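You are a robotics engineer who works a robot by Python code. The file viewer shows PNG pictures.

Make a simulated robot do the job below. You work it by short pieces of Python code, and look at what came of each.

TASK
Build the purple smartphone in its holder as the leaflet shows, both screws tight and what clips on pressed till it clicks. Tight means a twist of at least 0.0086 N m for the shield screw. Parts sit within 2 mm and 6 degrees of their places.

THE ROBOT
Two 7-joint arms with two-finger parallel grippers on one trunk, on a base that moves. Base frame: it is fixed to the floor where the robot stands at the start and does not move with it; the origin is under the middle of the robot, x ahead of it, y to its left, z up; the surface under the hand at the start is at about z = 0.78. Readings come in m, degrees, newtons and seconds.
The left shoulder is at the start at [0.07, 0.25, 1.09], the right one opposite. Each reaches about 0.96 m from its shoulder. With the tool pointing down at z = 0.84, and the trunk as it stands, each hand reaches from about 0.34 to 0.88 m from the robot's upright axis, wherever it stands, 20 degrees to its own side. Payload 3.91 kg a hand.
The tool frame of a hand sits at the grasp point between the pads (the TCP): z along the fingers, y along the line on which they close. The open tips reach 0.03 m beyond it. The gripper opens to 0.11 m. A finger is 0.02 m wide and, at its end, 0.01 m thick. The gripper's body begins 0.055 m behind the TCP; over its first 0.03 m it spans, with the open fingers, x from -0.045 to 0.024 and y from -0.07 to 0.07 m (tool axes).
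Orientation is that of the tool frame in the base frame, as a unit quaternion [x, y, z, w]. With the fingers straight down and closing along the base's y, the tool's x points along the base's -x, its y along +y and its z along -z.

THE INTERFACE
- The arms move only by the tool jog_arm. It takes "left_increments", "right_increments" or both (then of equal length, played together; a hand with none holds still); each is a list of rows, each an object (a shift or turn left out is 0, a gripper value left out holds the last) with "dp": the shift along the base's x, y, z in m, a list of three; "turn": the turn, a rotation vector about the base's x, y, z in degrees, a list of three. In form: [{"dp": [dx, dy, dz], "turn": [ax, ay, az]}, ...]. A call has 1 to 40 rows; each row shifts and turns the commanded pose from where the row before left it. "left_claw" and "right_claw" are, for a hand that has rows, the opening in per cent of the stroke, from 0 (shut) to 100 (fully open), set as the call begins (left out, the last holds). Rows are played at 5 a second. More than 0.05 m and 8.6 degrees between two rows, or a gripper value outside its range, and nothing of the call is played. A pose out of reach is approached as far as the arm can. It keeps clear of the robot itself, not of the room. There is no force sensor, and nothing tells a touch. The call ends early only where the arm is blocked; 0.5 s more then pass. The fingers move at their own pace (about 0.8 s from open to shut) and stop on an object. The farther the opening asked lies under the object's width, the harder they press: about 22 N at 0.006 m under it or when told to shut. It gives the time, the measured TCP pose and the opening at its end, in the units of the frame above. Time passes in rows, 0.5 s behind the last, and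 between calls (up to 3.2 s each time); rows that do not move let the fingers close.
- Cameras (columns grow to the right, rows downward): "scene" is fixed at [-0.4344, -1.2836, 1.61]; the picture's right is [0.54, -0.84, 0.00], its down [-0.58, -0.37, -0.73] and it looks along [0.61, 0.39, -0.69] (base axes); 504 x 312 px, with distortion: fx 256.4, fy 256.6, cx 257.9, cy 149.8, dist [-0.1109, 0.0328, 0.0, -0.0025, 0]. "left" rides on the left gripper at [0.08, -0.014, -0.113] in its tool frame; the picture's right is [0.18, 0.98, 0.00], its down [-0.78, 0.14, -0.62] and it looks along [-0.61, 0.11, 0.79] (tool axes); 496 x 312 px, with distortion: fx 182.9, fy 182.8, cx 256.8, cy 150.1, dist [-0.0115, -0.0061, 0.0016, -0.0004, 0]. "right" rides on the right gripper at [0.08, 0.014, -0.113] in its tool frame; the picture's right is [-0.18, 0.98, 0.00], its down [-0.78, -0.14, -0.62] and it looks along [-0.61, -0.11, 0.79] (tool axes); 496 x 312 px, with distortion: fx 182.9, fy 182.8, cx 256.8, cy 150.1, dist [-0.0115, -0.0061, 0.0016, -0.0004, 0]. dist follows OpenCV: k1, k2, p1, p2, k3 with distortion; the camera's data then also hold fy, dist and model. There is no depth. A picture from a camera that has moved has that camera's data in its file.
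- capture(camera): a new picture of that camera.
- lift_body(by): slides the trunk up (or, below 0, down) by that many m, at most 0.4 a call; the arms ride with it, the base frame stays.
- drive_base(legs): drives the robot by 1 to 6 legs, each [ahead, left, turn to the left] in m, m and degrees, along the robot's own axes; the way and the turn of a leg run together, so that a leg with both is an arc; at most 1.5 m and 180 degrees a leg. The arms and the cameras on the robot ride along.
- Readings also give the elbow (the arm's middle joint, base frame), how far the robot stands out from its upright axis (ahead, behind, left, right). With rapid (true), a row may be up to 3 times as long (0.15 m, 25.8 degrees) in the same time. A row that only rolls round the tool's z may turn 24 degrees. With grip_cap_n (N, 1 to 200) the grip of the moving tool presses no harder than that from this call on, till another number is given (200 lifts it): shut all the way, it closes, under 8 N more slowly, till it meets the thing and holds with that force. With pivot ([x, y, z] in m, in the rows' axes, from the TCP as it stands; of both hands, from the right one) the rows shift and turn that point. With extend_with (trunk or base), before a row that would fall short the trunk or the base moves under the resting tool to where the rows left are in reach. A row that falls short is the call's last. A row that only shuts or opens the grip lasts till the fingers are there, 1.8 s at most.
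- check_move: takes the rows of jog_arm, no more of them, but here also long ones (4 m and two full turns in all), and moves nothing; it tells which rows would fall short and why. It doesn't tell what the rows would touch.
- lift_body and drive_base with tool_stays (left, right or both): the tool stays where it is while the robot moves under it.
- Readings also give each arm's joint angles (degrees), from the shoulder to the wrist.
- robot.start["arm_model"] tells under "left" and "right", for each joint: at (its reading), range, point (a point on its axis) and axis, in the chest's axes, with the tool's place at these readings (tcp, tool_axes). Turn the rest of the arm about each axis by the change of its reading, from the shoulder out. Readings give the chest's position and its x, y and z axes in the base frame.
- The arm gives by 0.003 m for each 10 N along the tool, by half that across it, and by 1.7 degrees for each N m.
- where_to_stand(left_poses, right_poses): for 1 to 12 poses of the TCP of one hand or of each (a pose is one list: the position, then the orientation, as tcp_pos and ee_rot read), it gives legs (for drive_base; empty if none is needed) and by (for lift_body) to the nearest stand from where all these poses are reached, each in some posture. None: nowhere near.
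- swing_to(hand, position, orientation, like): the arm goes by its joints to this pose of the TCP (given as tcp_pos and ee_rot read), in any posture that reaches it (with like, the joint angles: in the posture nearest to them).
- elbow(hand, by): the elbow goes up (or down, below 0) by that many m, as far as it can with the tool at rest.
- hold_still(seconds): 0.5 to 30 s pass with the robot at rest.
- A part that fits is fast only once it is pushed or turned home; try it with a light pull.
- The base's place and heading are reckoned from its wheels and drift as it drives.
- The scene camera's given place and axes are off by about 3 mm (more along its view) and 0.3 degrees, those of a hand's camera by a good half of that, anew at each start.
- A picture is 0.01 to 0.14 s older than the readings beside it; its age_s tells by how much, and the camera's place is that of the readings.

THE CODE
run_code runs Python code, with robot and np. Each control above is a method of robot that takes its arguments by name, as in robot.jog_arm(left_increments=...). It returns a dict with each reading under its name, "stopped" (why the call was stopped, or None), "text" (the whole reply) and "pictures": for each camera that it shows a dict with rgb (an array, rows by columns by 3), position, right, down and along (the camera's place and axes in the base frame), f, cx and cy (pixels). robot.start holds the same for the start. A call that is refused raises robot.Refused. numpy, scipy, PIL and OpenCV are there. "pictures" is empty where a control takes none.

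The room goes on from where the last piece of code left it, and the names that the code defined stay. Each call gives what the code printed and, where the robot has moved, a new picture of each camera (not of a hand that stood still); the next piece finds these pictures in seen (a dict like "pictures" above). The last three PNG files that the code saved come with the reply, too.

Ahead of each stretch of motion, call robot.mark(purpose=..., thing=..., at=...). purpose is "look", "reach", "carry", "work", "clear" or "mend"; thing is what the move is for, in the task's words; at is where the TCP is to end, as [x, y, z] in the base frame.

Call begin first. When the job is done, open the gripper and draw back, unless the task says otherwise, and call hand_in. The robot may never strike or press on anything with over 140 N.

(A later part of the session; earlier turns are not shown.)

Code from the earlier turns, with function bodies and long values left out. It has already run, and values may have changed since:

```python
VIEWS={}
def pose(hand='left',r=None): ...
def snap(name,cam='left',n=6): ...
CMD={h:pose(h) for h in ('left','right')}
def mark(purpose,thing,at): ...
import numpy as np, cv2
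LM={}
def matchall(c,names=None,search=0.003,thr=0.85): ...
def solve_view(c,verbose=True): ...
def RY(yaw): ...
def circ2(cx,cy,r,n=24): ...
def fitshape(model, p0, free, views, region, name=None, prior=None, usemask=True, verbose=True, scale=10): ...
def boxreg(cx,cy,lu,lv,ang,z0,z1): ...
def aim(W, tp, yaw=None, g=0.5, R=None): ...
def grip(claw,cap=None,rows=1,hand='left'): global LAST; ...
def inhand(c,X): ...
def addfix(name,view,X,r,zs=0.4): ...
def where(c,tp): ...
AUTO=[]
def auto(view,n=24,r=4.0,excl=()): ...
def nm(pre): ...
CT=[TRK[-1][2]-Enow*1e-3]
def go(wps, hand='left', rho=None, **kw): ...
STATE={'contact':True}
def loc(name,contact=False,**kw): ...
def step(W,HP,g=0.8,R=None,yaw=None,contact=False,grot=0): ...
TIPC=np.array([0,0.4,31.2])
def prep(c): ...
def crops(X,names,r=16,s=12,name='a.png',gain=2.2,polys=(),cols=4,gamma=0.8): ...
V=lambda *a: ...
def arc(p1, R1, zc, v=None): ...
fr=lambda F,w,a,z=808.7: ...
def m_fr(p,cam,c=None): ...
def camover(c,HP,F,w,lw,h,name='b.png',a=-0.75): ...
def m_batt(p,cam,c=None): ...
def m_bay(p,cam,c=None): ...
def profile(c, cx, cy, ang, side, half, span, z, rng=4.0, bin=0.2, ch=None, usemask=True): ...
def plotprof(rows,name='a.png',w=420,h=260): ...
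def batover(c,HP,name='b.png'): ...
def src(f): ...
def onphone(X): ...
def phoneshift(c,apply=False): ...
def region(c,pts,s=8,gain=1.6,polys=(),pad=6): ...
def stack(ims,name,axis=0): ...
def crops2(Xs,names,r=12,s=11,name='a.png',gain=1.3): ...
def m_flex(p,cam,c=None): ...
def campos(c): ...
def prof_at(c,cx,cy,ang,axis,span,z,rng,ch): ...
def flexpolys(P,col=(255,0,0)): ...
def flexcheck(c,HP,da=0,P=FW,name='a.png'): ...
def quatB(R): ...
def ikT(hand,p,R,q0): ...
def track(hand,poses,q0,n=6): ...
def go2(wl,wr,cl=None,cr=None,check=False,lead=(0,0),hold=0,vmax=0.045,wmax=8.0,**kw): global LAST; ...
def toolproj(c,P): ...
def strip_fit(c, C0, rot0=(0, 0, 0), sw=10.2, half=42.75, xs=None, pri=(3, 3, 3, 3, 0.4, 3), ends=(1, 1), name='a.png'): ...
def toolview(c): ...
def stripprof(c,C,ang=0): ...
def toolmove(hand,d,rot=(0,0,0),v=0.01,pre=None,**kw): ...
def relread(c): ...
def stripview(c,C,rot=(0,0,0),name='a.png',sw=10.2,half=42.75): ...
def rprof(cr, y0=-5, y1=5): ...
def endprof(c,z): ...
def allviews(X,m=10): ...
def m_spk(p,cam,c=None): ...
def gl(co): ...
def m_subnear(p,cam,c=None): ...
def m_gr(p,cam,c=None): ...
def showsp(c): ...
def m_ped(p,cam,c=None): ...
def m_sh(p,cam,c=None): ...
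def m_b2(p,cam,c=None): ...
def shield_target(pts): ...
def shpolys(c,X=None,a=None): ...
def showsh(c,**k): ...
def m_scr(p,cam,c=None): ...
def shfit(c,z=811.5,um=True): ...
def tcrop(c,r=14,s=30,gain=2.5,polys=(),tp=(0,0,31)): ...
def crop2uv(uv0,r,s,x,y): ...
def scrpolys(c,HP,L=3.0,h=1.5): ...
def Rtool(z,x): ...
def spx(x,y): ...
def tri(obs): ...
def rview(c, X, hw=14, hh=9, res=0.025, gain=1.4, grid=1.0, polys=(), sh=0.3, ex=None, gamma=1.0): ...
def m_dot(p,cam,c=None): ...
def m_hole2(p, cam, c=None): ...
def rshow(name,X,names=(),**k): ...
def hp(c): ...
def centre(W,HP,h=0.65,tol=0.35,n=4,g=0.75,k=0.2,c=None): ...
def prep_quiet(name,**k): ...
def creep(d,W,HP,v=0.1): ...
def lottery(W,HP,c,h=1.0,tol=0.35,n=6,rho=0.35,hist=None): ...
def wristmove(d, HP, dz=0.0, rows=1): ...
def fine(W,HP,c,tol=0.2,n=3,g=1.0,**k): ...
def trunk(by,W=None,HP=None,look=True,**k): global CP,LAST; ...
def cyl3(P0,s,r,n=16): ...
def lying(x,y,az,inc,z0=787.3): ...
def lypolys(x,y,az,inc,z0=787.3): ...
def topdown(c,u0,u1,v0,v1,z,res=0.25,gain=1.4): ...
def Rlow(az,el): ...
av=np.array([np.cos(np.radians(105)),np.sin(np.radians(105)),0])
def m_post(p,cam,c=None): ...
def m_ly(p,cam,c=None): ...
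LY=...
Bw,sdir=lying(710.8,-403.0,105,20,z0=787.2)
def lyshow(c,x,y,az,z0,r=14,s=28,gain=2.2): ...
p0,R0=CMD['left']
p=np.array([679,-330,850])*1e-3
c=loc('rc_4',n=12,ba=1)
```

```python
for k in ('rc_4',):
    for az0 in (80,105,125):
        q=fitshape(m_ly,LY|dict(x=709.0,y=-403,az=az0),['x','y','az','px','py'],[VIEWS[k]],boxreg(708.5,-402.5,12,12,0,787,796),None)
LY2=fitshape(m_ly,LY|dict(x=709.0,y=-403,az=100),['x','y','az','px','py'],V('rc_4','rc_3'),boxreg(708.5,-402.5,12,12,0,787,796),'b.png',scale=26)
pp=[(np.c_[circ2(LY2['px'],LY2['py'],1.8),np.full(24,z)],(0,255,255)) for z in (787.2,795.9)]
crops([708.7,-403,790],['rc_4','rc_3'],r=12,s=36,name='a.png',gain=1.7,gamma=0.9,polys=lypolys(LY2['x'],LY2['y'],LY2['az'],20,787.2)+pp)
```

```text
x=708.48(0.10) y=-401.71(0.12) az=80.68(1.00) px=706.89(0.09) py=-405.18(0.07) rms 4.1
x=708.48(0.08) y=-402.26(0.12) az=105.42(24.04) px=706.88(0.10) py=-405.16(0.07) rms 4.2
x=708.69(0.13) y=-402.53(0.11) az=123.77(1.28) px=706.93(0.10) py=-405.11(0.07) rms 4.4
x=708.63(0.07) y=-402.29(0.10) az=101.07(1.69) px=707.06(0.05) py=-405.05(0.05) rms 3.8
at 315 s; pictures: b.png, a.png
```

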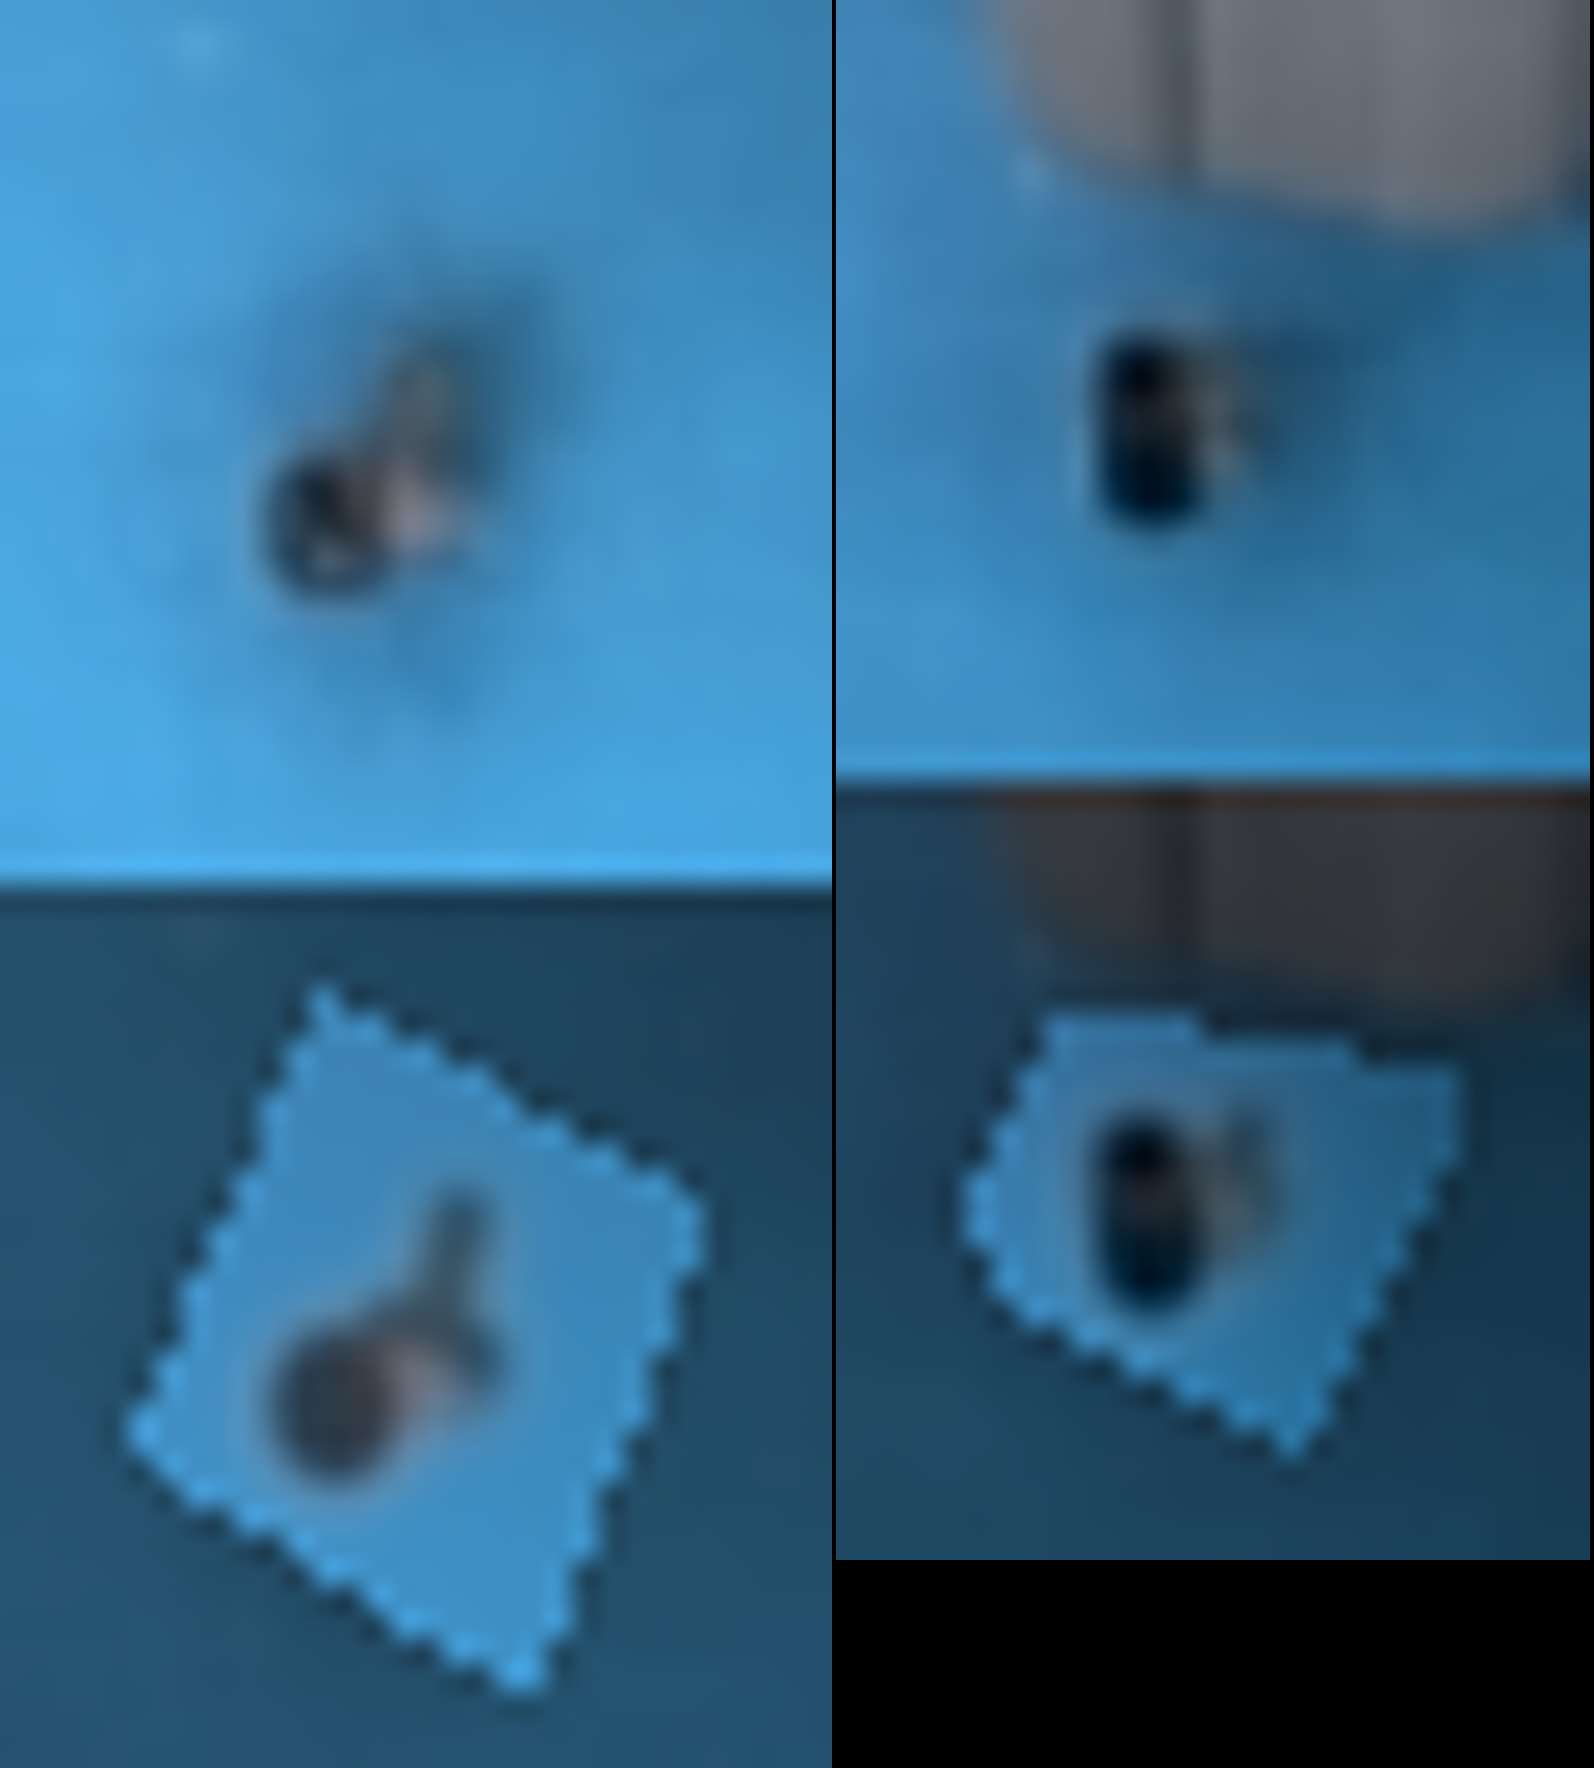

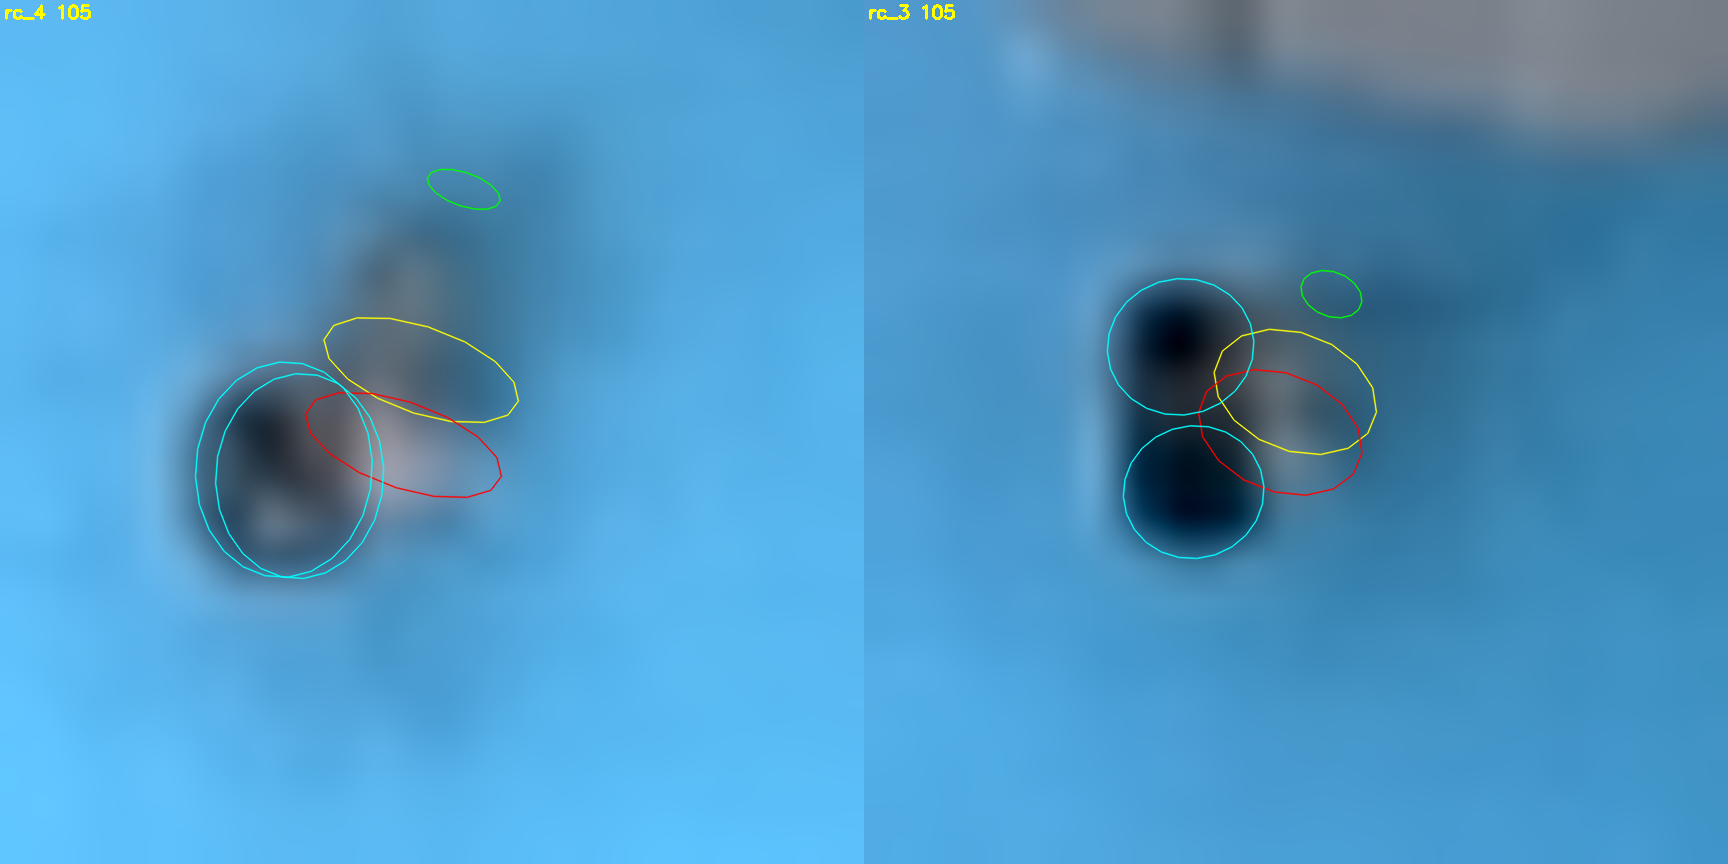

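```python
POST=np.array([707.05,-405.05,787.2]); tv=np.array([np.cos(np.radians(-20)),np.sin(np.radians(-20)),0]); nv=np.array([-tv[1],tv[0],0])
TP=np.array([0,0.25,31.2]); Ws0=POST+nv*12.8+tv*2.5
p,R=aim(Ws0+nv*0.5+[0,0,14],TP,yaw=70)
mark('mend','screw',p-[0,0,0.0135])
p0=CMD['left'][0]
go([(np.r_[p[:2]+[-0.004,0.008],0.852],R,0.02),(np.r_[p[:2],0.846],R),(p,R,0.007)],claw=13,rho=0.4,quiet=True)
c=loc('rc_5',ba=1,n=8)
q=fitshape(m_ly,LY2,['x','y','az','px','py'],[c],boxreg(708.5,-402.5,12,12,0,787,796),None)
crops([708.7,-403,790],['rc_5'],r=14,s=32,name='a.png',gain=2.0,gamma=0.9)
```

```text
pose [ 714.87 -394.45  832.5 ] sd [0.13 0.1  0.14] n 12 rms px 0.24 d_read [ 1.42  0.31 -0.48  0.02 -0.05  0.02] bad []
  act-cmd [ 0.69 -0.96  0.1 ] deg [ 0.17  0.52 -0.21] yaw 69.79 tool z [-0.0091  0.003  -1.    ] TIP [ 714.6  -394.36  802.5 ]
  off-mean [ 0.4  -1.33 -0.5 ]
x=709.81(0.22) y=-402.06(0.20) az=101.51(5.54) px=707.33(0.04) py=-405.11(0.06) rms 2.3
at 317 s; pictures: scene, left, a.png
```

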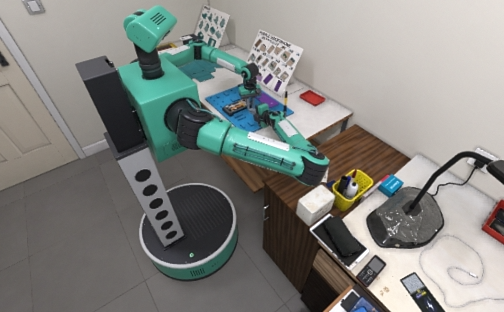

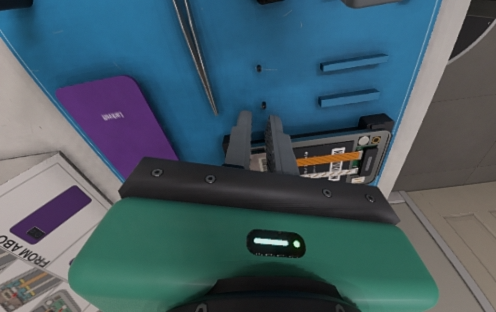

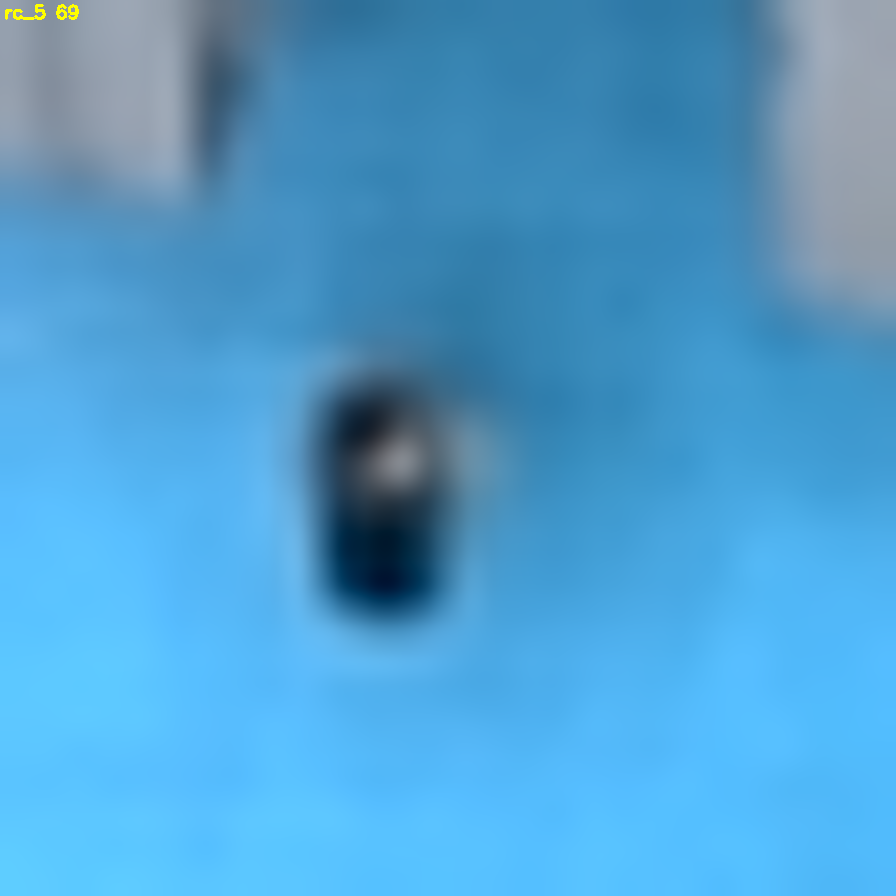

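```python
POST=np.array([q['px'],q['py'],787.2]); Ws0=POST+nv*12.9+tv*1.8
def seed(vn):
    auto(vn,excl=('batt','flex','spk','shped'))
    for nme,X,r in (('Apost2',[706.5,-437.2,792],3.5),):
        addfix(nme,vn,X,r,zs=1.0); LM[nme]['sig']=0.1; AUTO.append(nme); VIEWS[vn]['obs'].pop(nme,None)
seed('rc_5')
p,R=aim(Ws0+nv*0.3+[0,0,2.5],TP,R=RY(70),g=0.8)
go([(p+[0,0,0.003],R,0.005),(p,R,0.003)],quiet=True,rho=0.4)
c=loc(nm('d'))
def ptn(c):
    e=where(c,TP)-POST; print('pad edge n %.2f  near pad t %.2f  tips z %.2f'%(e@nv-10.3,e@tv-c['gap']*500,e[2]+787.2), 'gap',c['gap'])
ptn(c)
q=fitshape(m_post,dict(x=POST[0],y=POST[1],r=1.8,z=795.9),['x','y'],[c],boxreg(*POST[:2],5,5,0,787,794),None,usemask=False)
```

```text
auto {'phone': 6, 'cover': 2, 'fped': 5}
pose [ 713.95 -393.26  820.93] sd [0.11 0.08 0.1 ] n 17 rms px 0.24 d_read [ 0.49  0.23  0.05 -0.01  0.02 -0.01] bad []
  act-cmd [0.12 0.17 0.03] deg [ 0.2  -0.15 -0.12] yaw 69.83 tool z [ 0.0008  0.0041 -1.    ] TIP [ 713.97 -393.13  790.93]
  off-mean [ 0.24 -0.34 -0.17]
pad edge n 3.23  near pad t -5.10  tips z 789.73 gap 0.014
x=707.28(0.03) y=-405.17(0.06) rms 2.2
at 318 s; pictures: scene, left
```

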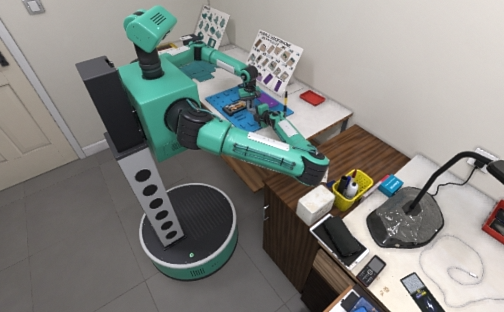

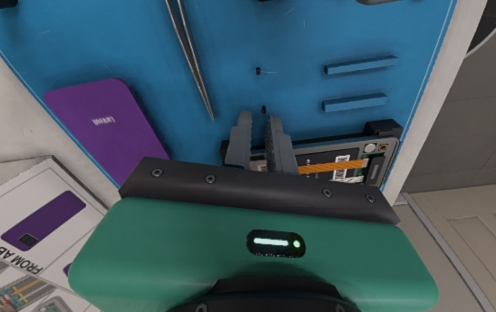

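```python
c=step(POST+nv*12.95+tv*3.3+[0,0,0.5],TP,g=1.0,contact=True); ptn(c)
```

```text
pose [ 714.79 -393.66  820.05] sd [0.11 0.08 0.1 ] n 17 rms px 0.33 d_read [ 1.01 -0.1  -0.69 -0.01 -0.01  0.02] bad [('Afped5', [1.4, -0.0])]
  act-cmd [-0.27  0.63  1.15] deg [0.02 0.01 0.01] yaw 69.84 tool z [ 0.0006  0.0045 -1.    ] TIP [ 714.81 -393.52  790.05]
  off-mean [-0.08  0.45  0.98]
   -> point [ 714.58 -393.43  788.85] err [-0.28  0.64  1.15] gap 0.014
pad edge n 3.15  near pad t -4.18  tips z 788.85 gap 0.014
at 318 s; pictures: scene
```

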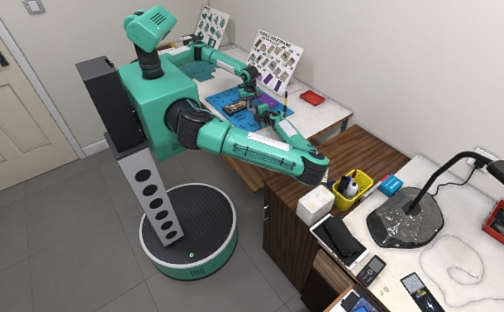

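```python
c=prep(snap('rc_6',n=12)); matchall(c,search=0.002,thr=0.75); solve_view(c)
lyshow(c,708.65,-402.4,110,787.2,r=14,s=28,gain=2.8)
cr=rshow('R33',[708,-401,792],['R32'],gain=2.4,hw=12,hh=9,res=0.025)
```

```text
pose [ 714.79 -393.66  820.05] sd [0.11 0.08 0.1 ] n 17 rms px 0.32 d_read [ 1.01 -0.1  -0.69 -0.01 -0.01  0.02] bad [('Afped5', [1.3, -0.0])]
at 318 s; pictures: a.png, b.png
```

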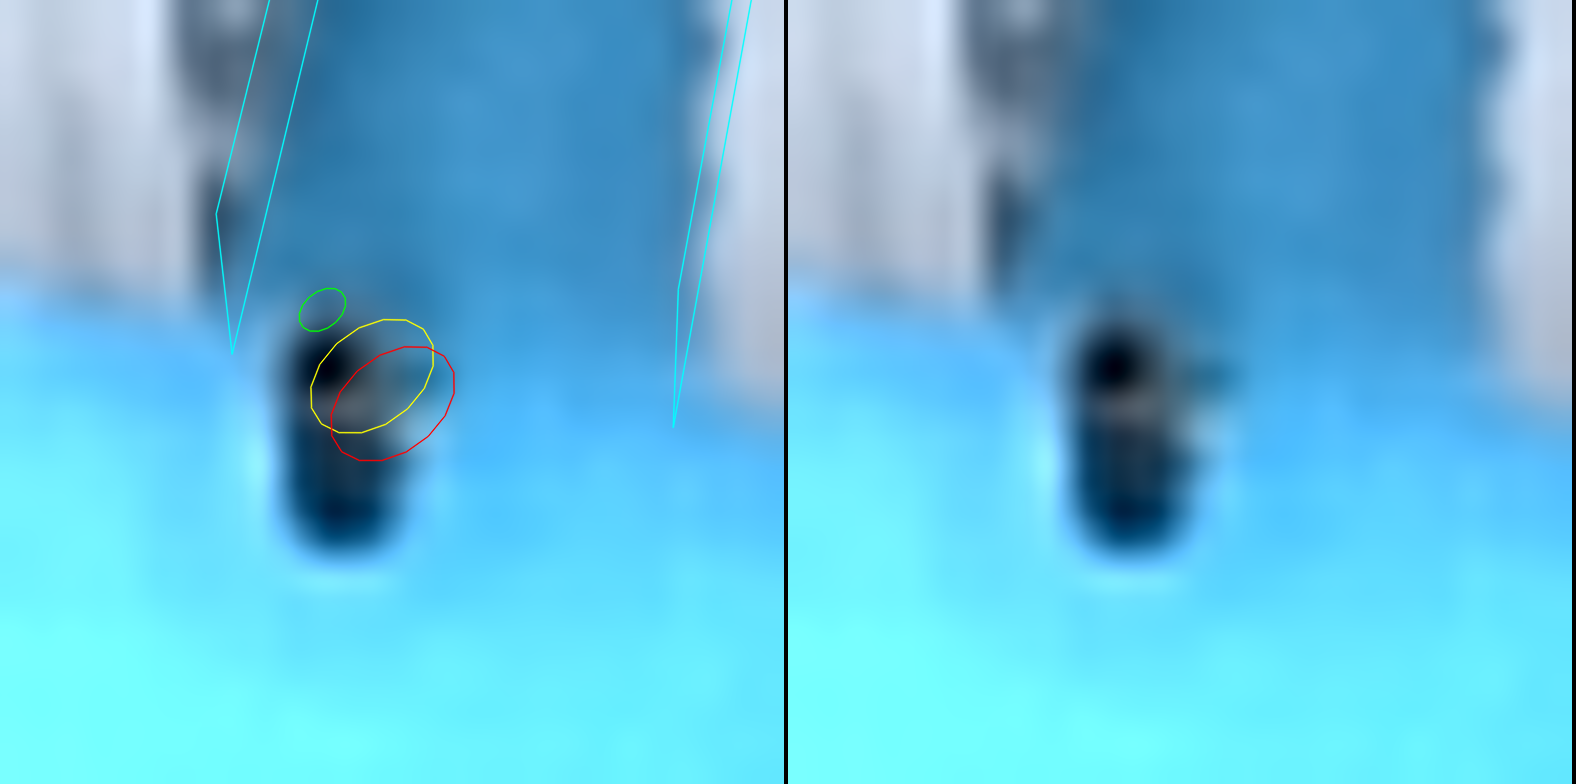

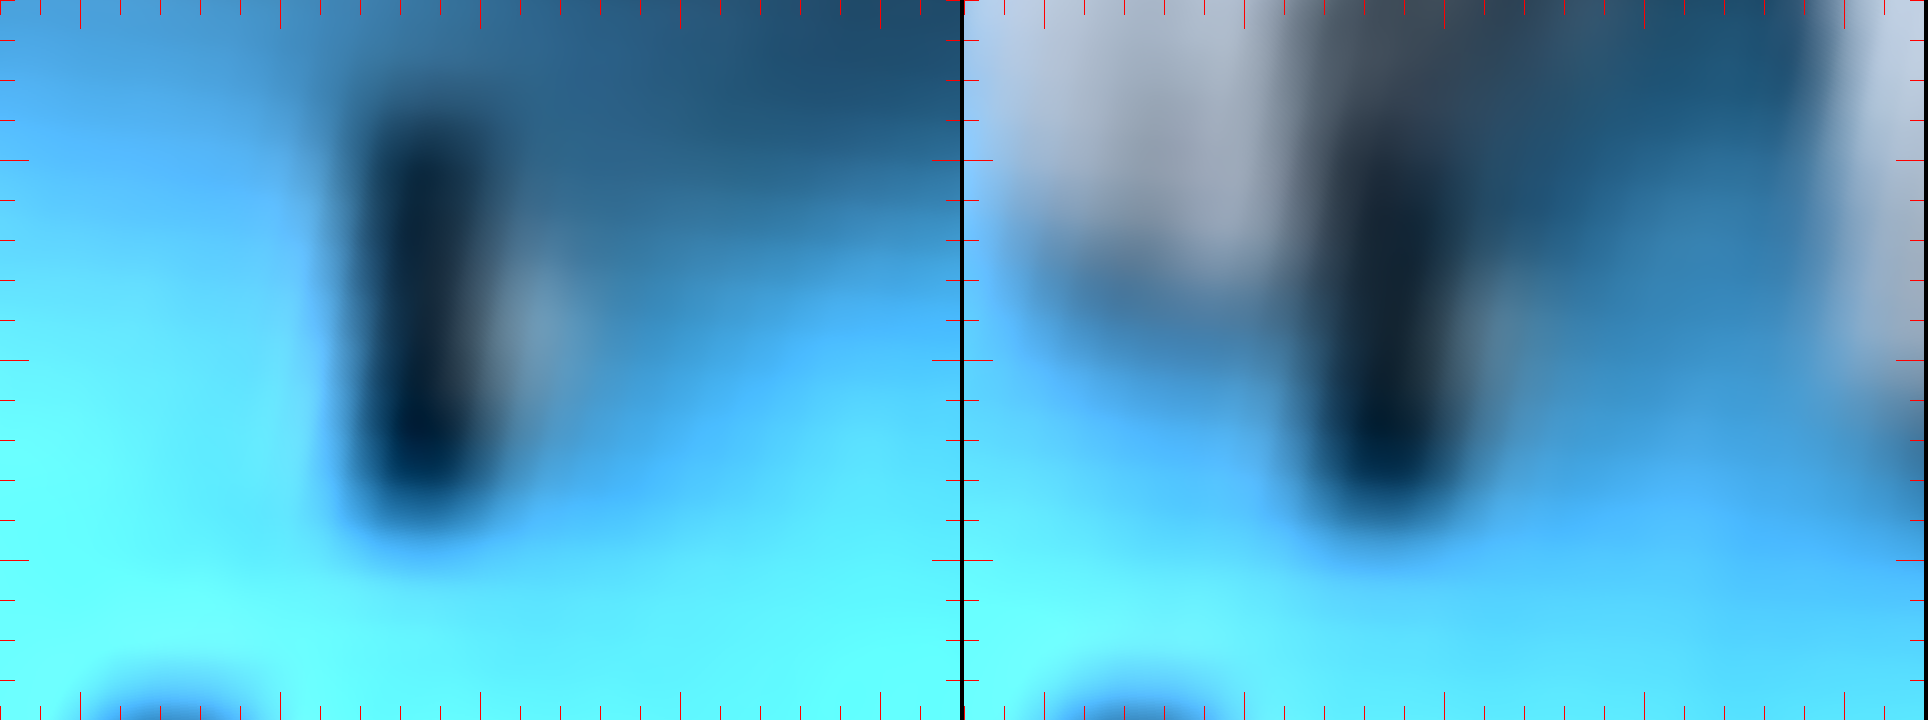

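```python
p0,R0=CMD['left']
go([(p0+(-nv*0.2+tv*0.8+[0,0,-1.0])*1e-3,None),(p0+(-nv*0.3+tv*4.6+[0,0,-1.0])*1e-3,None,0.001)],quiet=True)
c=loc(nm('s'),contact=True,n=8); ptn(c)
lyshow(c,708.65,-402.4,110,787.2,r=14,s=28,gain=2.8)
```

```text
pose [ 717.43 -395.15  817.94] sd [0.1  0.07 0.09] n 19 rms px 0.35 d_read [ 1.07 -0.63 -0.99  0.02 -0.02 -0.05] bad [('Aphone6', [1.0, 0.7]), ('Afped5', [1.1, -0.1])]
  act-cmd [-1.58  0.36 -1.1 ] deg [ 0.2   0.15 -0.05] yaw 69.78 tool z [-0.0021  0.0079 -1.    ] TIP [ 717.37 -394.91  787.94]
  off-mean [-1.66  0.81 -0.13]
pad edge n 2.72  near pad t -1.60  tips z 786.74 gap 0.0146
at 320 s; pictures: scene, a.png
```

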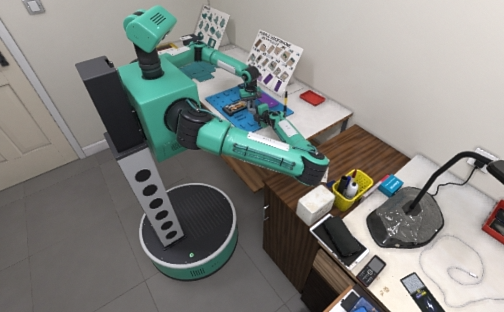

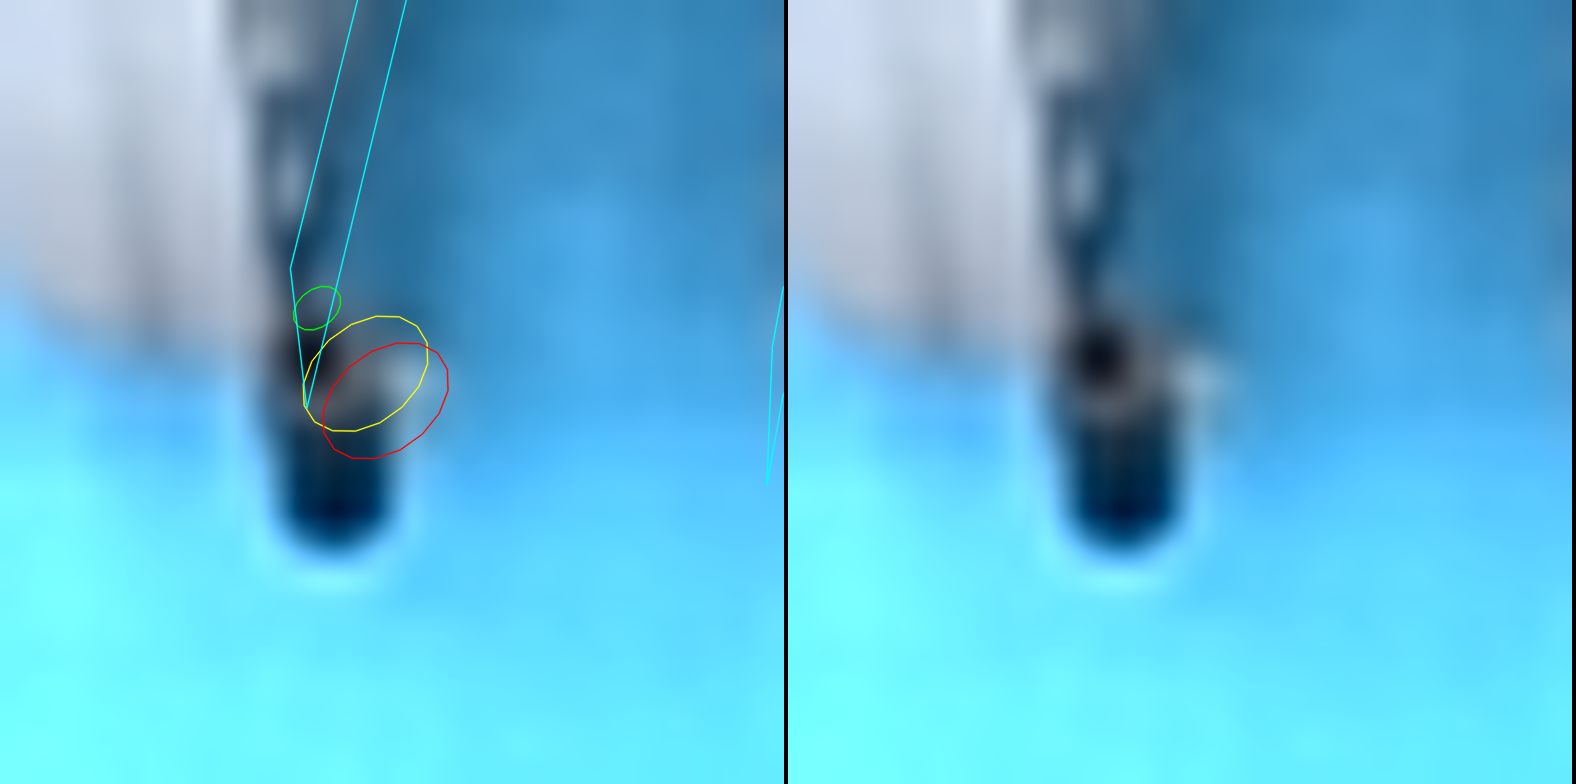

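```python
p0,R0=CMD['left']
go([(p0+(tv*0.3+[0,0,0.5])*1e-3,None),(p0+(tv*2.0+[0,0,0.5])*1e-3,None,0.001)],quiet=True)
c=loc(nm('s'),contact=True,n=8); ptn(c)
lyshow(c,708.65,-402.4,110,787.0,r=14,s=28,gain=2.8)
```

```text
pose [ 718.3  -395.77  818.05] sd [0.1  0.07 0.09] n 19 rms px 0.35 d_read [-0.04  0.28 -0.52  0.03  0.   -0.01] bad [('scrD', [-0.8, 0.7]), ('Aphone6', [1.1, 0.6]), ('Afped5', [1.0, -0.0])]
  act-cmd [-1.02  0.06 -0.4 ] deg [ 0.09  0.23 -0.12] yaw 69.66 tool z [-0.006   0.0095 -0.9999] TIP [ 718.12 -395.49  788.05]
  off-mean [-2.67  0.88 -0.52]
pad edge n 2.44  near pad t -1.41  tips z 786.85 gap 0.016
at 321 s; pictures: scene, a.png
```

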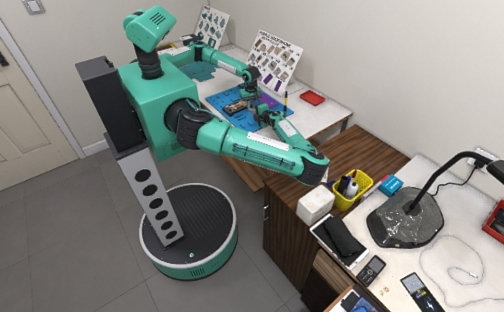

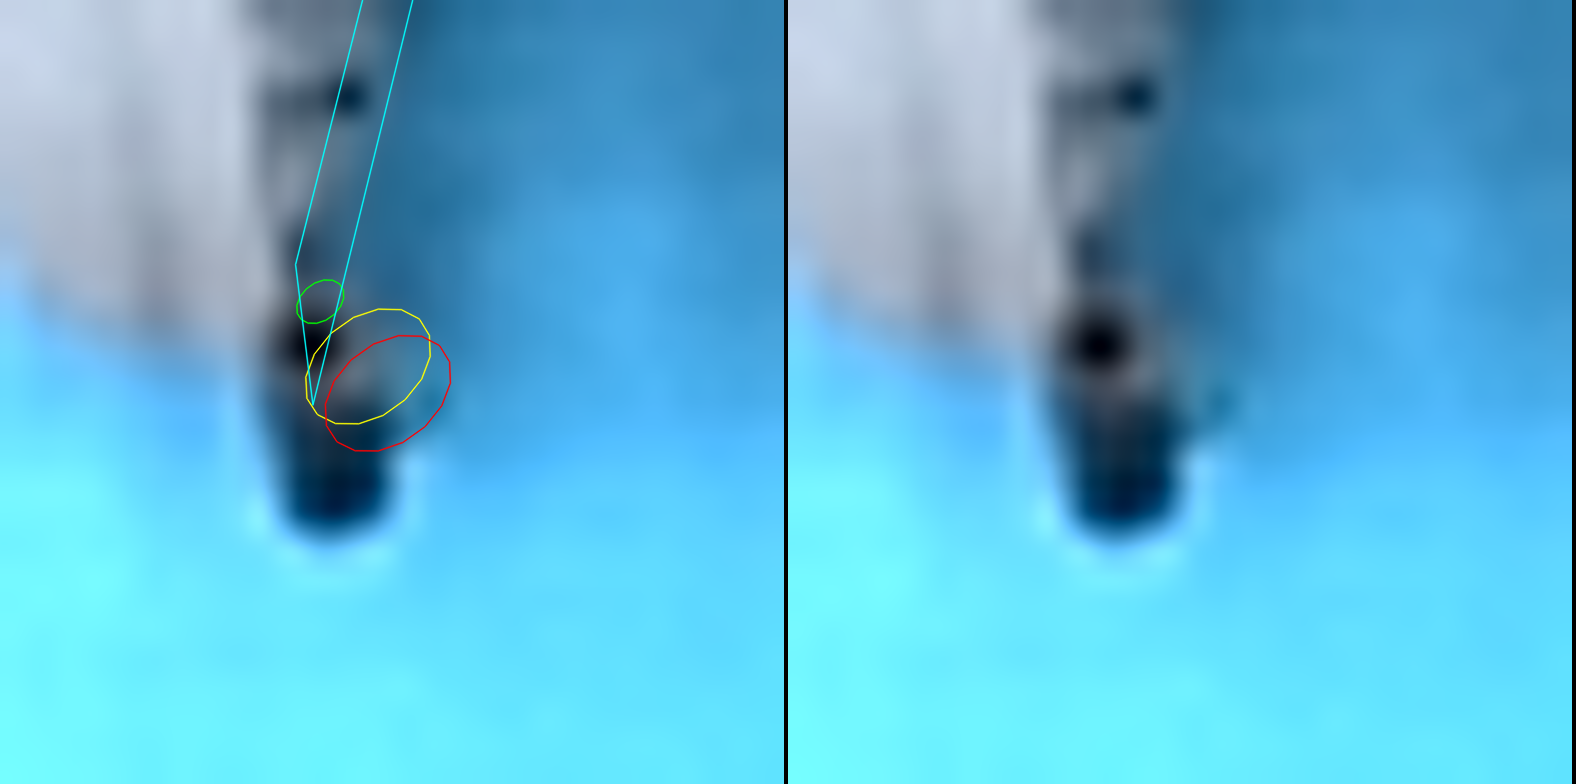

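```python
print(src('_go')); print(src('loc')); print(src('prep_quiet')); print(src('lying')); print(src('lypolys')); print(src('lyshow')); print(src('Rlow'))
print(CMD['left'][0]*1e3, CT[0]*1e3, pose('left')[0]*1e3)
cr=snap('Rblk','right',n=12)
im=rview(cr,[708,-403,790],hw=16,hh=10,res=0.03,ex=[1,0,0])
stack([im],'b.png')
cl=snap('Lblk','left',n=12)
stack([topdown(cl,690,730,-425,-380,788,res=0.04)],'a.png')
```

```text
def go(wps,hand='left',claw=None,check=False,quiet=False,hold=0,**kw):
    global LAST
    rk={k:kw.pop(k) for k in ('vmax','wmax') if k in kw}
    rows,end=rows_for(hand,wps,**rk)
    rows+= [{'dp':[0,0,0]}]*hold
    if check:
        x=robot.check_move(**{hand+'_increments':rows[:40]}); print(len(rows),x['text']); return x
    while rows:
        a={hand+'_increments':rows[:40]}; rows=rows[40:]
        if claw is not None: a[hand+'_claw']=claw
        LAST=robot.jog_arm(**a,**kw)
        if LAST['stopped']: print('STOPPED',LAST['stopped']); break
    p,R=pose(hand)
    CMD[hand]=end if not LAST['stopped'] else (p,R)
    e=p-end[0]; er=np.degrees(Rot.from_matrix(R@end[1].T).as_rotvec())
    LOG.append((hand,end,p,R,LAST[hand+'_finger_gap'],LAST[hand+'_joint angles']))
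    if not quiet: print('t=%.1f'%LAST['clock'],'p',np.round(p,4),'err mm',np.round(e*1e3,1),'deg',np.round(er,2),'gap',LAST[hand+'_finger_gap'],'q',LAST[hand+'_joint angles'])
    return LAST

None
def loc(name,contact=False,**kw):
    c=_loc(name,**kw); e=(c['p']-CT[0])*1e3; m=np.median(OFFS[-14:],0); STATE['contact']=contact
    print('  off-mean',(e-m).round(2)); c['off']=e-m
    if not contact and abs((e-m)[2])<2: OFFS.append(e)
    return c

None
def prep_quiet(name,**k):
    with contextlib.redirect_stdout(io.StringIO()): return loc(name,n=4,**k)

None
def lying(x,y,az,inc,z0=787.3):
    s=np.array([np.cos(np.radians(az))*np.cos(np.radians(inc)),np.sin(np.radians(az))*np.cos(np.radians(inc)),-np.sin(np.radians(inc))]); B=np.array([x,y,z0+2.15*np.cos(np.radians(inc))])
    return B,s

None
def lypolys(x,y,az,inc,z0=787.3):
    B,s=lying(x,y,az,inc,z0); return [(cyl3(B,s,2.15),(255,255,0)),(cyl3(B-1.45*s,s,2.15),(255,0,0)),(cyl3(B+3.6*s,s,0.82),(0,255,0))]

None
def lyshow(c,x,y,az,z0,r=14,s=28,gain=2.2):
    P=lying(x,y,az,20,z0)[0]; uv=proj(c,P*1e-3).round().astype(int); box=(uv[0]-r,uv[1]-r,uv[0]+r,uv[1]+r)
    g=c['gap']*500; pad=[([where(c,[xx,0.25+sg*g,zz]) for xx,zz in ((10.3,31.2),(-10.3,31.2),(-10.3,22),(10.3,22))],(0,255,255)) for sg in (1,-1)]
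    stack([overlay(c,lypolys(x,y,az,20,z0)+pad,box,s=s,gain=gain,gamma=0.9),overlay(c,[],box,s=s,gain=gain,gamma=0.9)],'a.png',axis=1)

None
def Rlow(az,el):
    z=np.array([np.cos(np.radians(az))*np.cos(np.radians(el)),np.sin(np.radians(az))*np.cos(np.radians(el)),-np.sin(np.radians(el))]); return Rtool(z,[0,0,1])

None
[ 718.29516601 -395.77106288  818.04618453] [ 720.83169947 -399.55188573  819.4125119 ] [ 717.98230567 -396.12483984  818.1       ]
at 321 s; pictures: b.png, a.png
```

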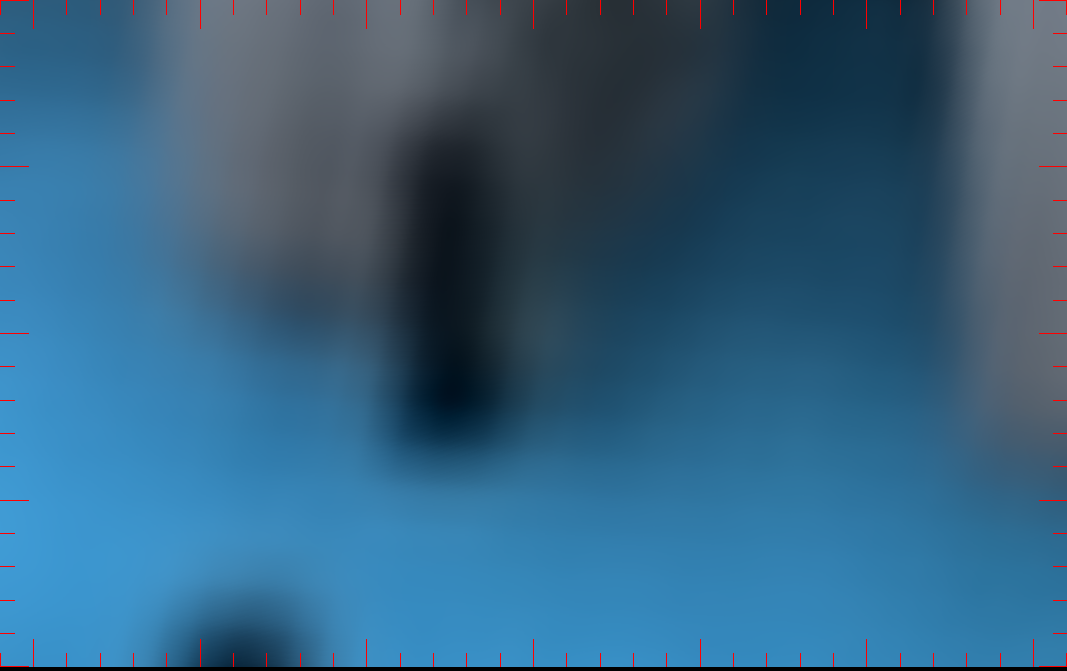

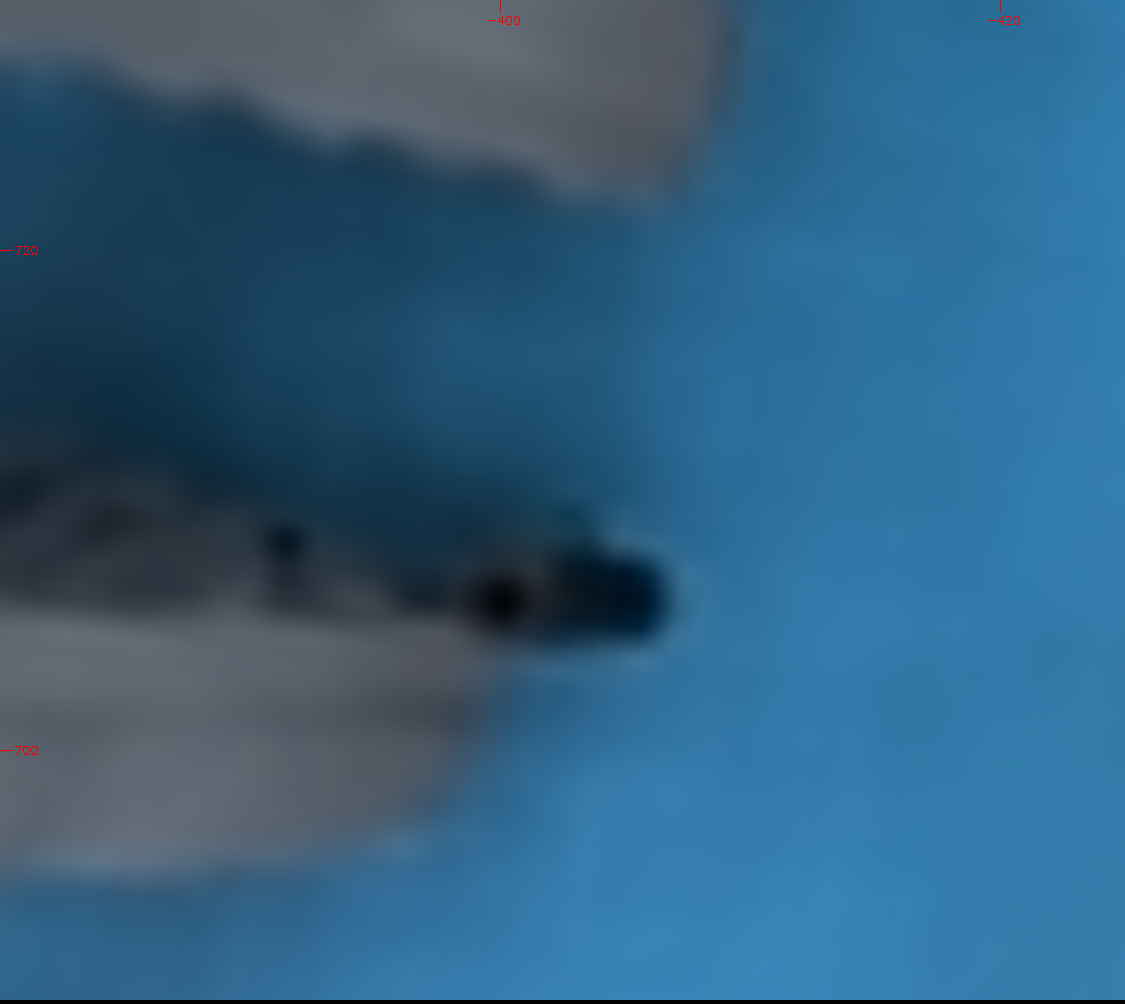

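```python
p0,R0=CMD['left']
pa=p0-tv*5.5e-3+[0,0,0.6e-3]
pb=pa-tv*1.0e-3+[0,0,12e-3]
mark('mend','dropped screw: back off from the post',pb)
go([(pa,None,0.003),(pb,None,0.006)],hold=1)
STATE['contact']=False
c=loc('bk1',n=8)
CMD['left']=(c['p'].copy(),CMD['left'][1])
print(c['p']*1e3, CT[0]*1e3); ptn(c)
cr=snap('R34','right',n=12)
stack([rview(cr,[708,-403,790],hw=12,hh=8,res=0.03,ex=[1,0,0]),rview(VIEWS['R33'],[708,-403,790],hw=12,hh=8,res=0.03,ex=[1,0,0])],'b.png',axis=1)
cl=snap('Lb1','left',n=12)
stack([topdown(cl,690,730,-425,-380,788,res=0.04,gain=1.8)],'a.png')
```

```text
t=322.0 p [ 0.7132 -0.3939  0.8302] err mm [ 1.1 -0.4 -0.4] deg [-0.38 -0.51  0.14] gap 0.0138 q [83.9, 28.2, -92.6, 105.9, -97.0, 86.3, -32.3]
pose [ 714.56 -394.86  830.04] sd [0.1  0.08 0.1 ] n 20 rms px 0.20 d_read [ 0.84 -0.36 -1.12  0.04 -0.04 -0.1 ] bad []
  act-cmd [ 2.37 -1.31 -0.61] deg [-0.3  -0.5   0.13] yaw 69.79 tool z [ 0.0028  0.0043 -1.    ] TIP [ 714.64 -394.73  800.04]
  off-mean [-0.3  -0.43 -1.13]
[ 714.5560105  -394.85776047  830.03784246] [ 714.72369743 -397.3287548   832.0125119 ]
pad edge n 1.96  near pad t -3.83  tips z 798.84 gap 0.0138
at 322 s; pictures: scene, left, b.png, a.png
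```

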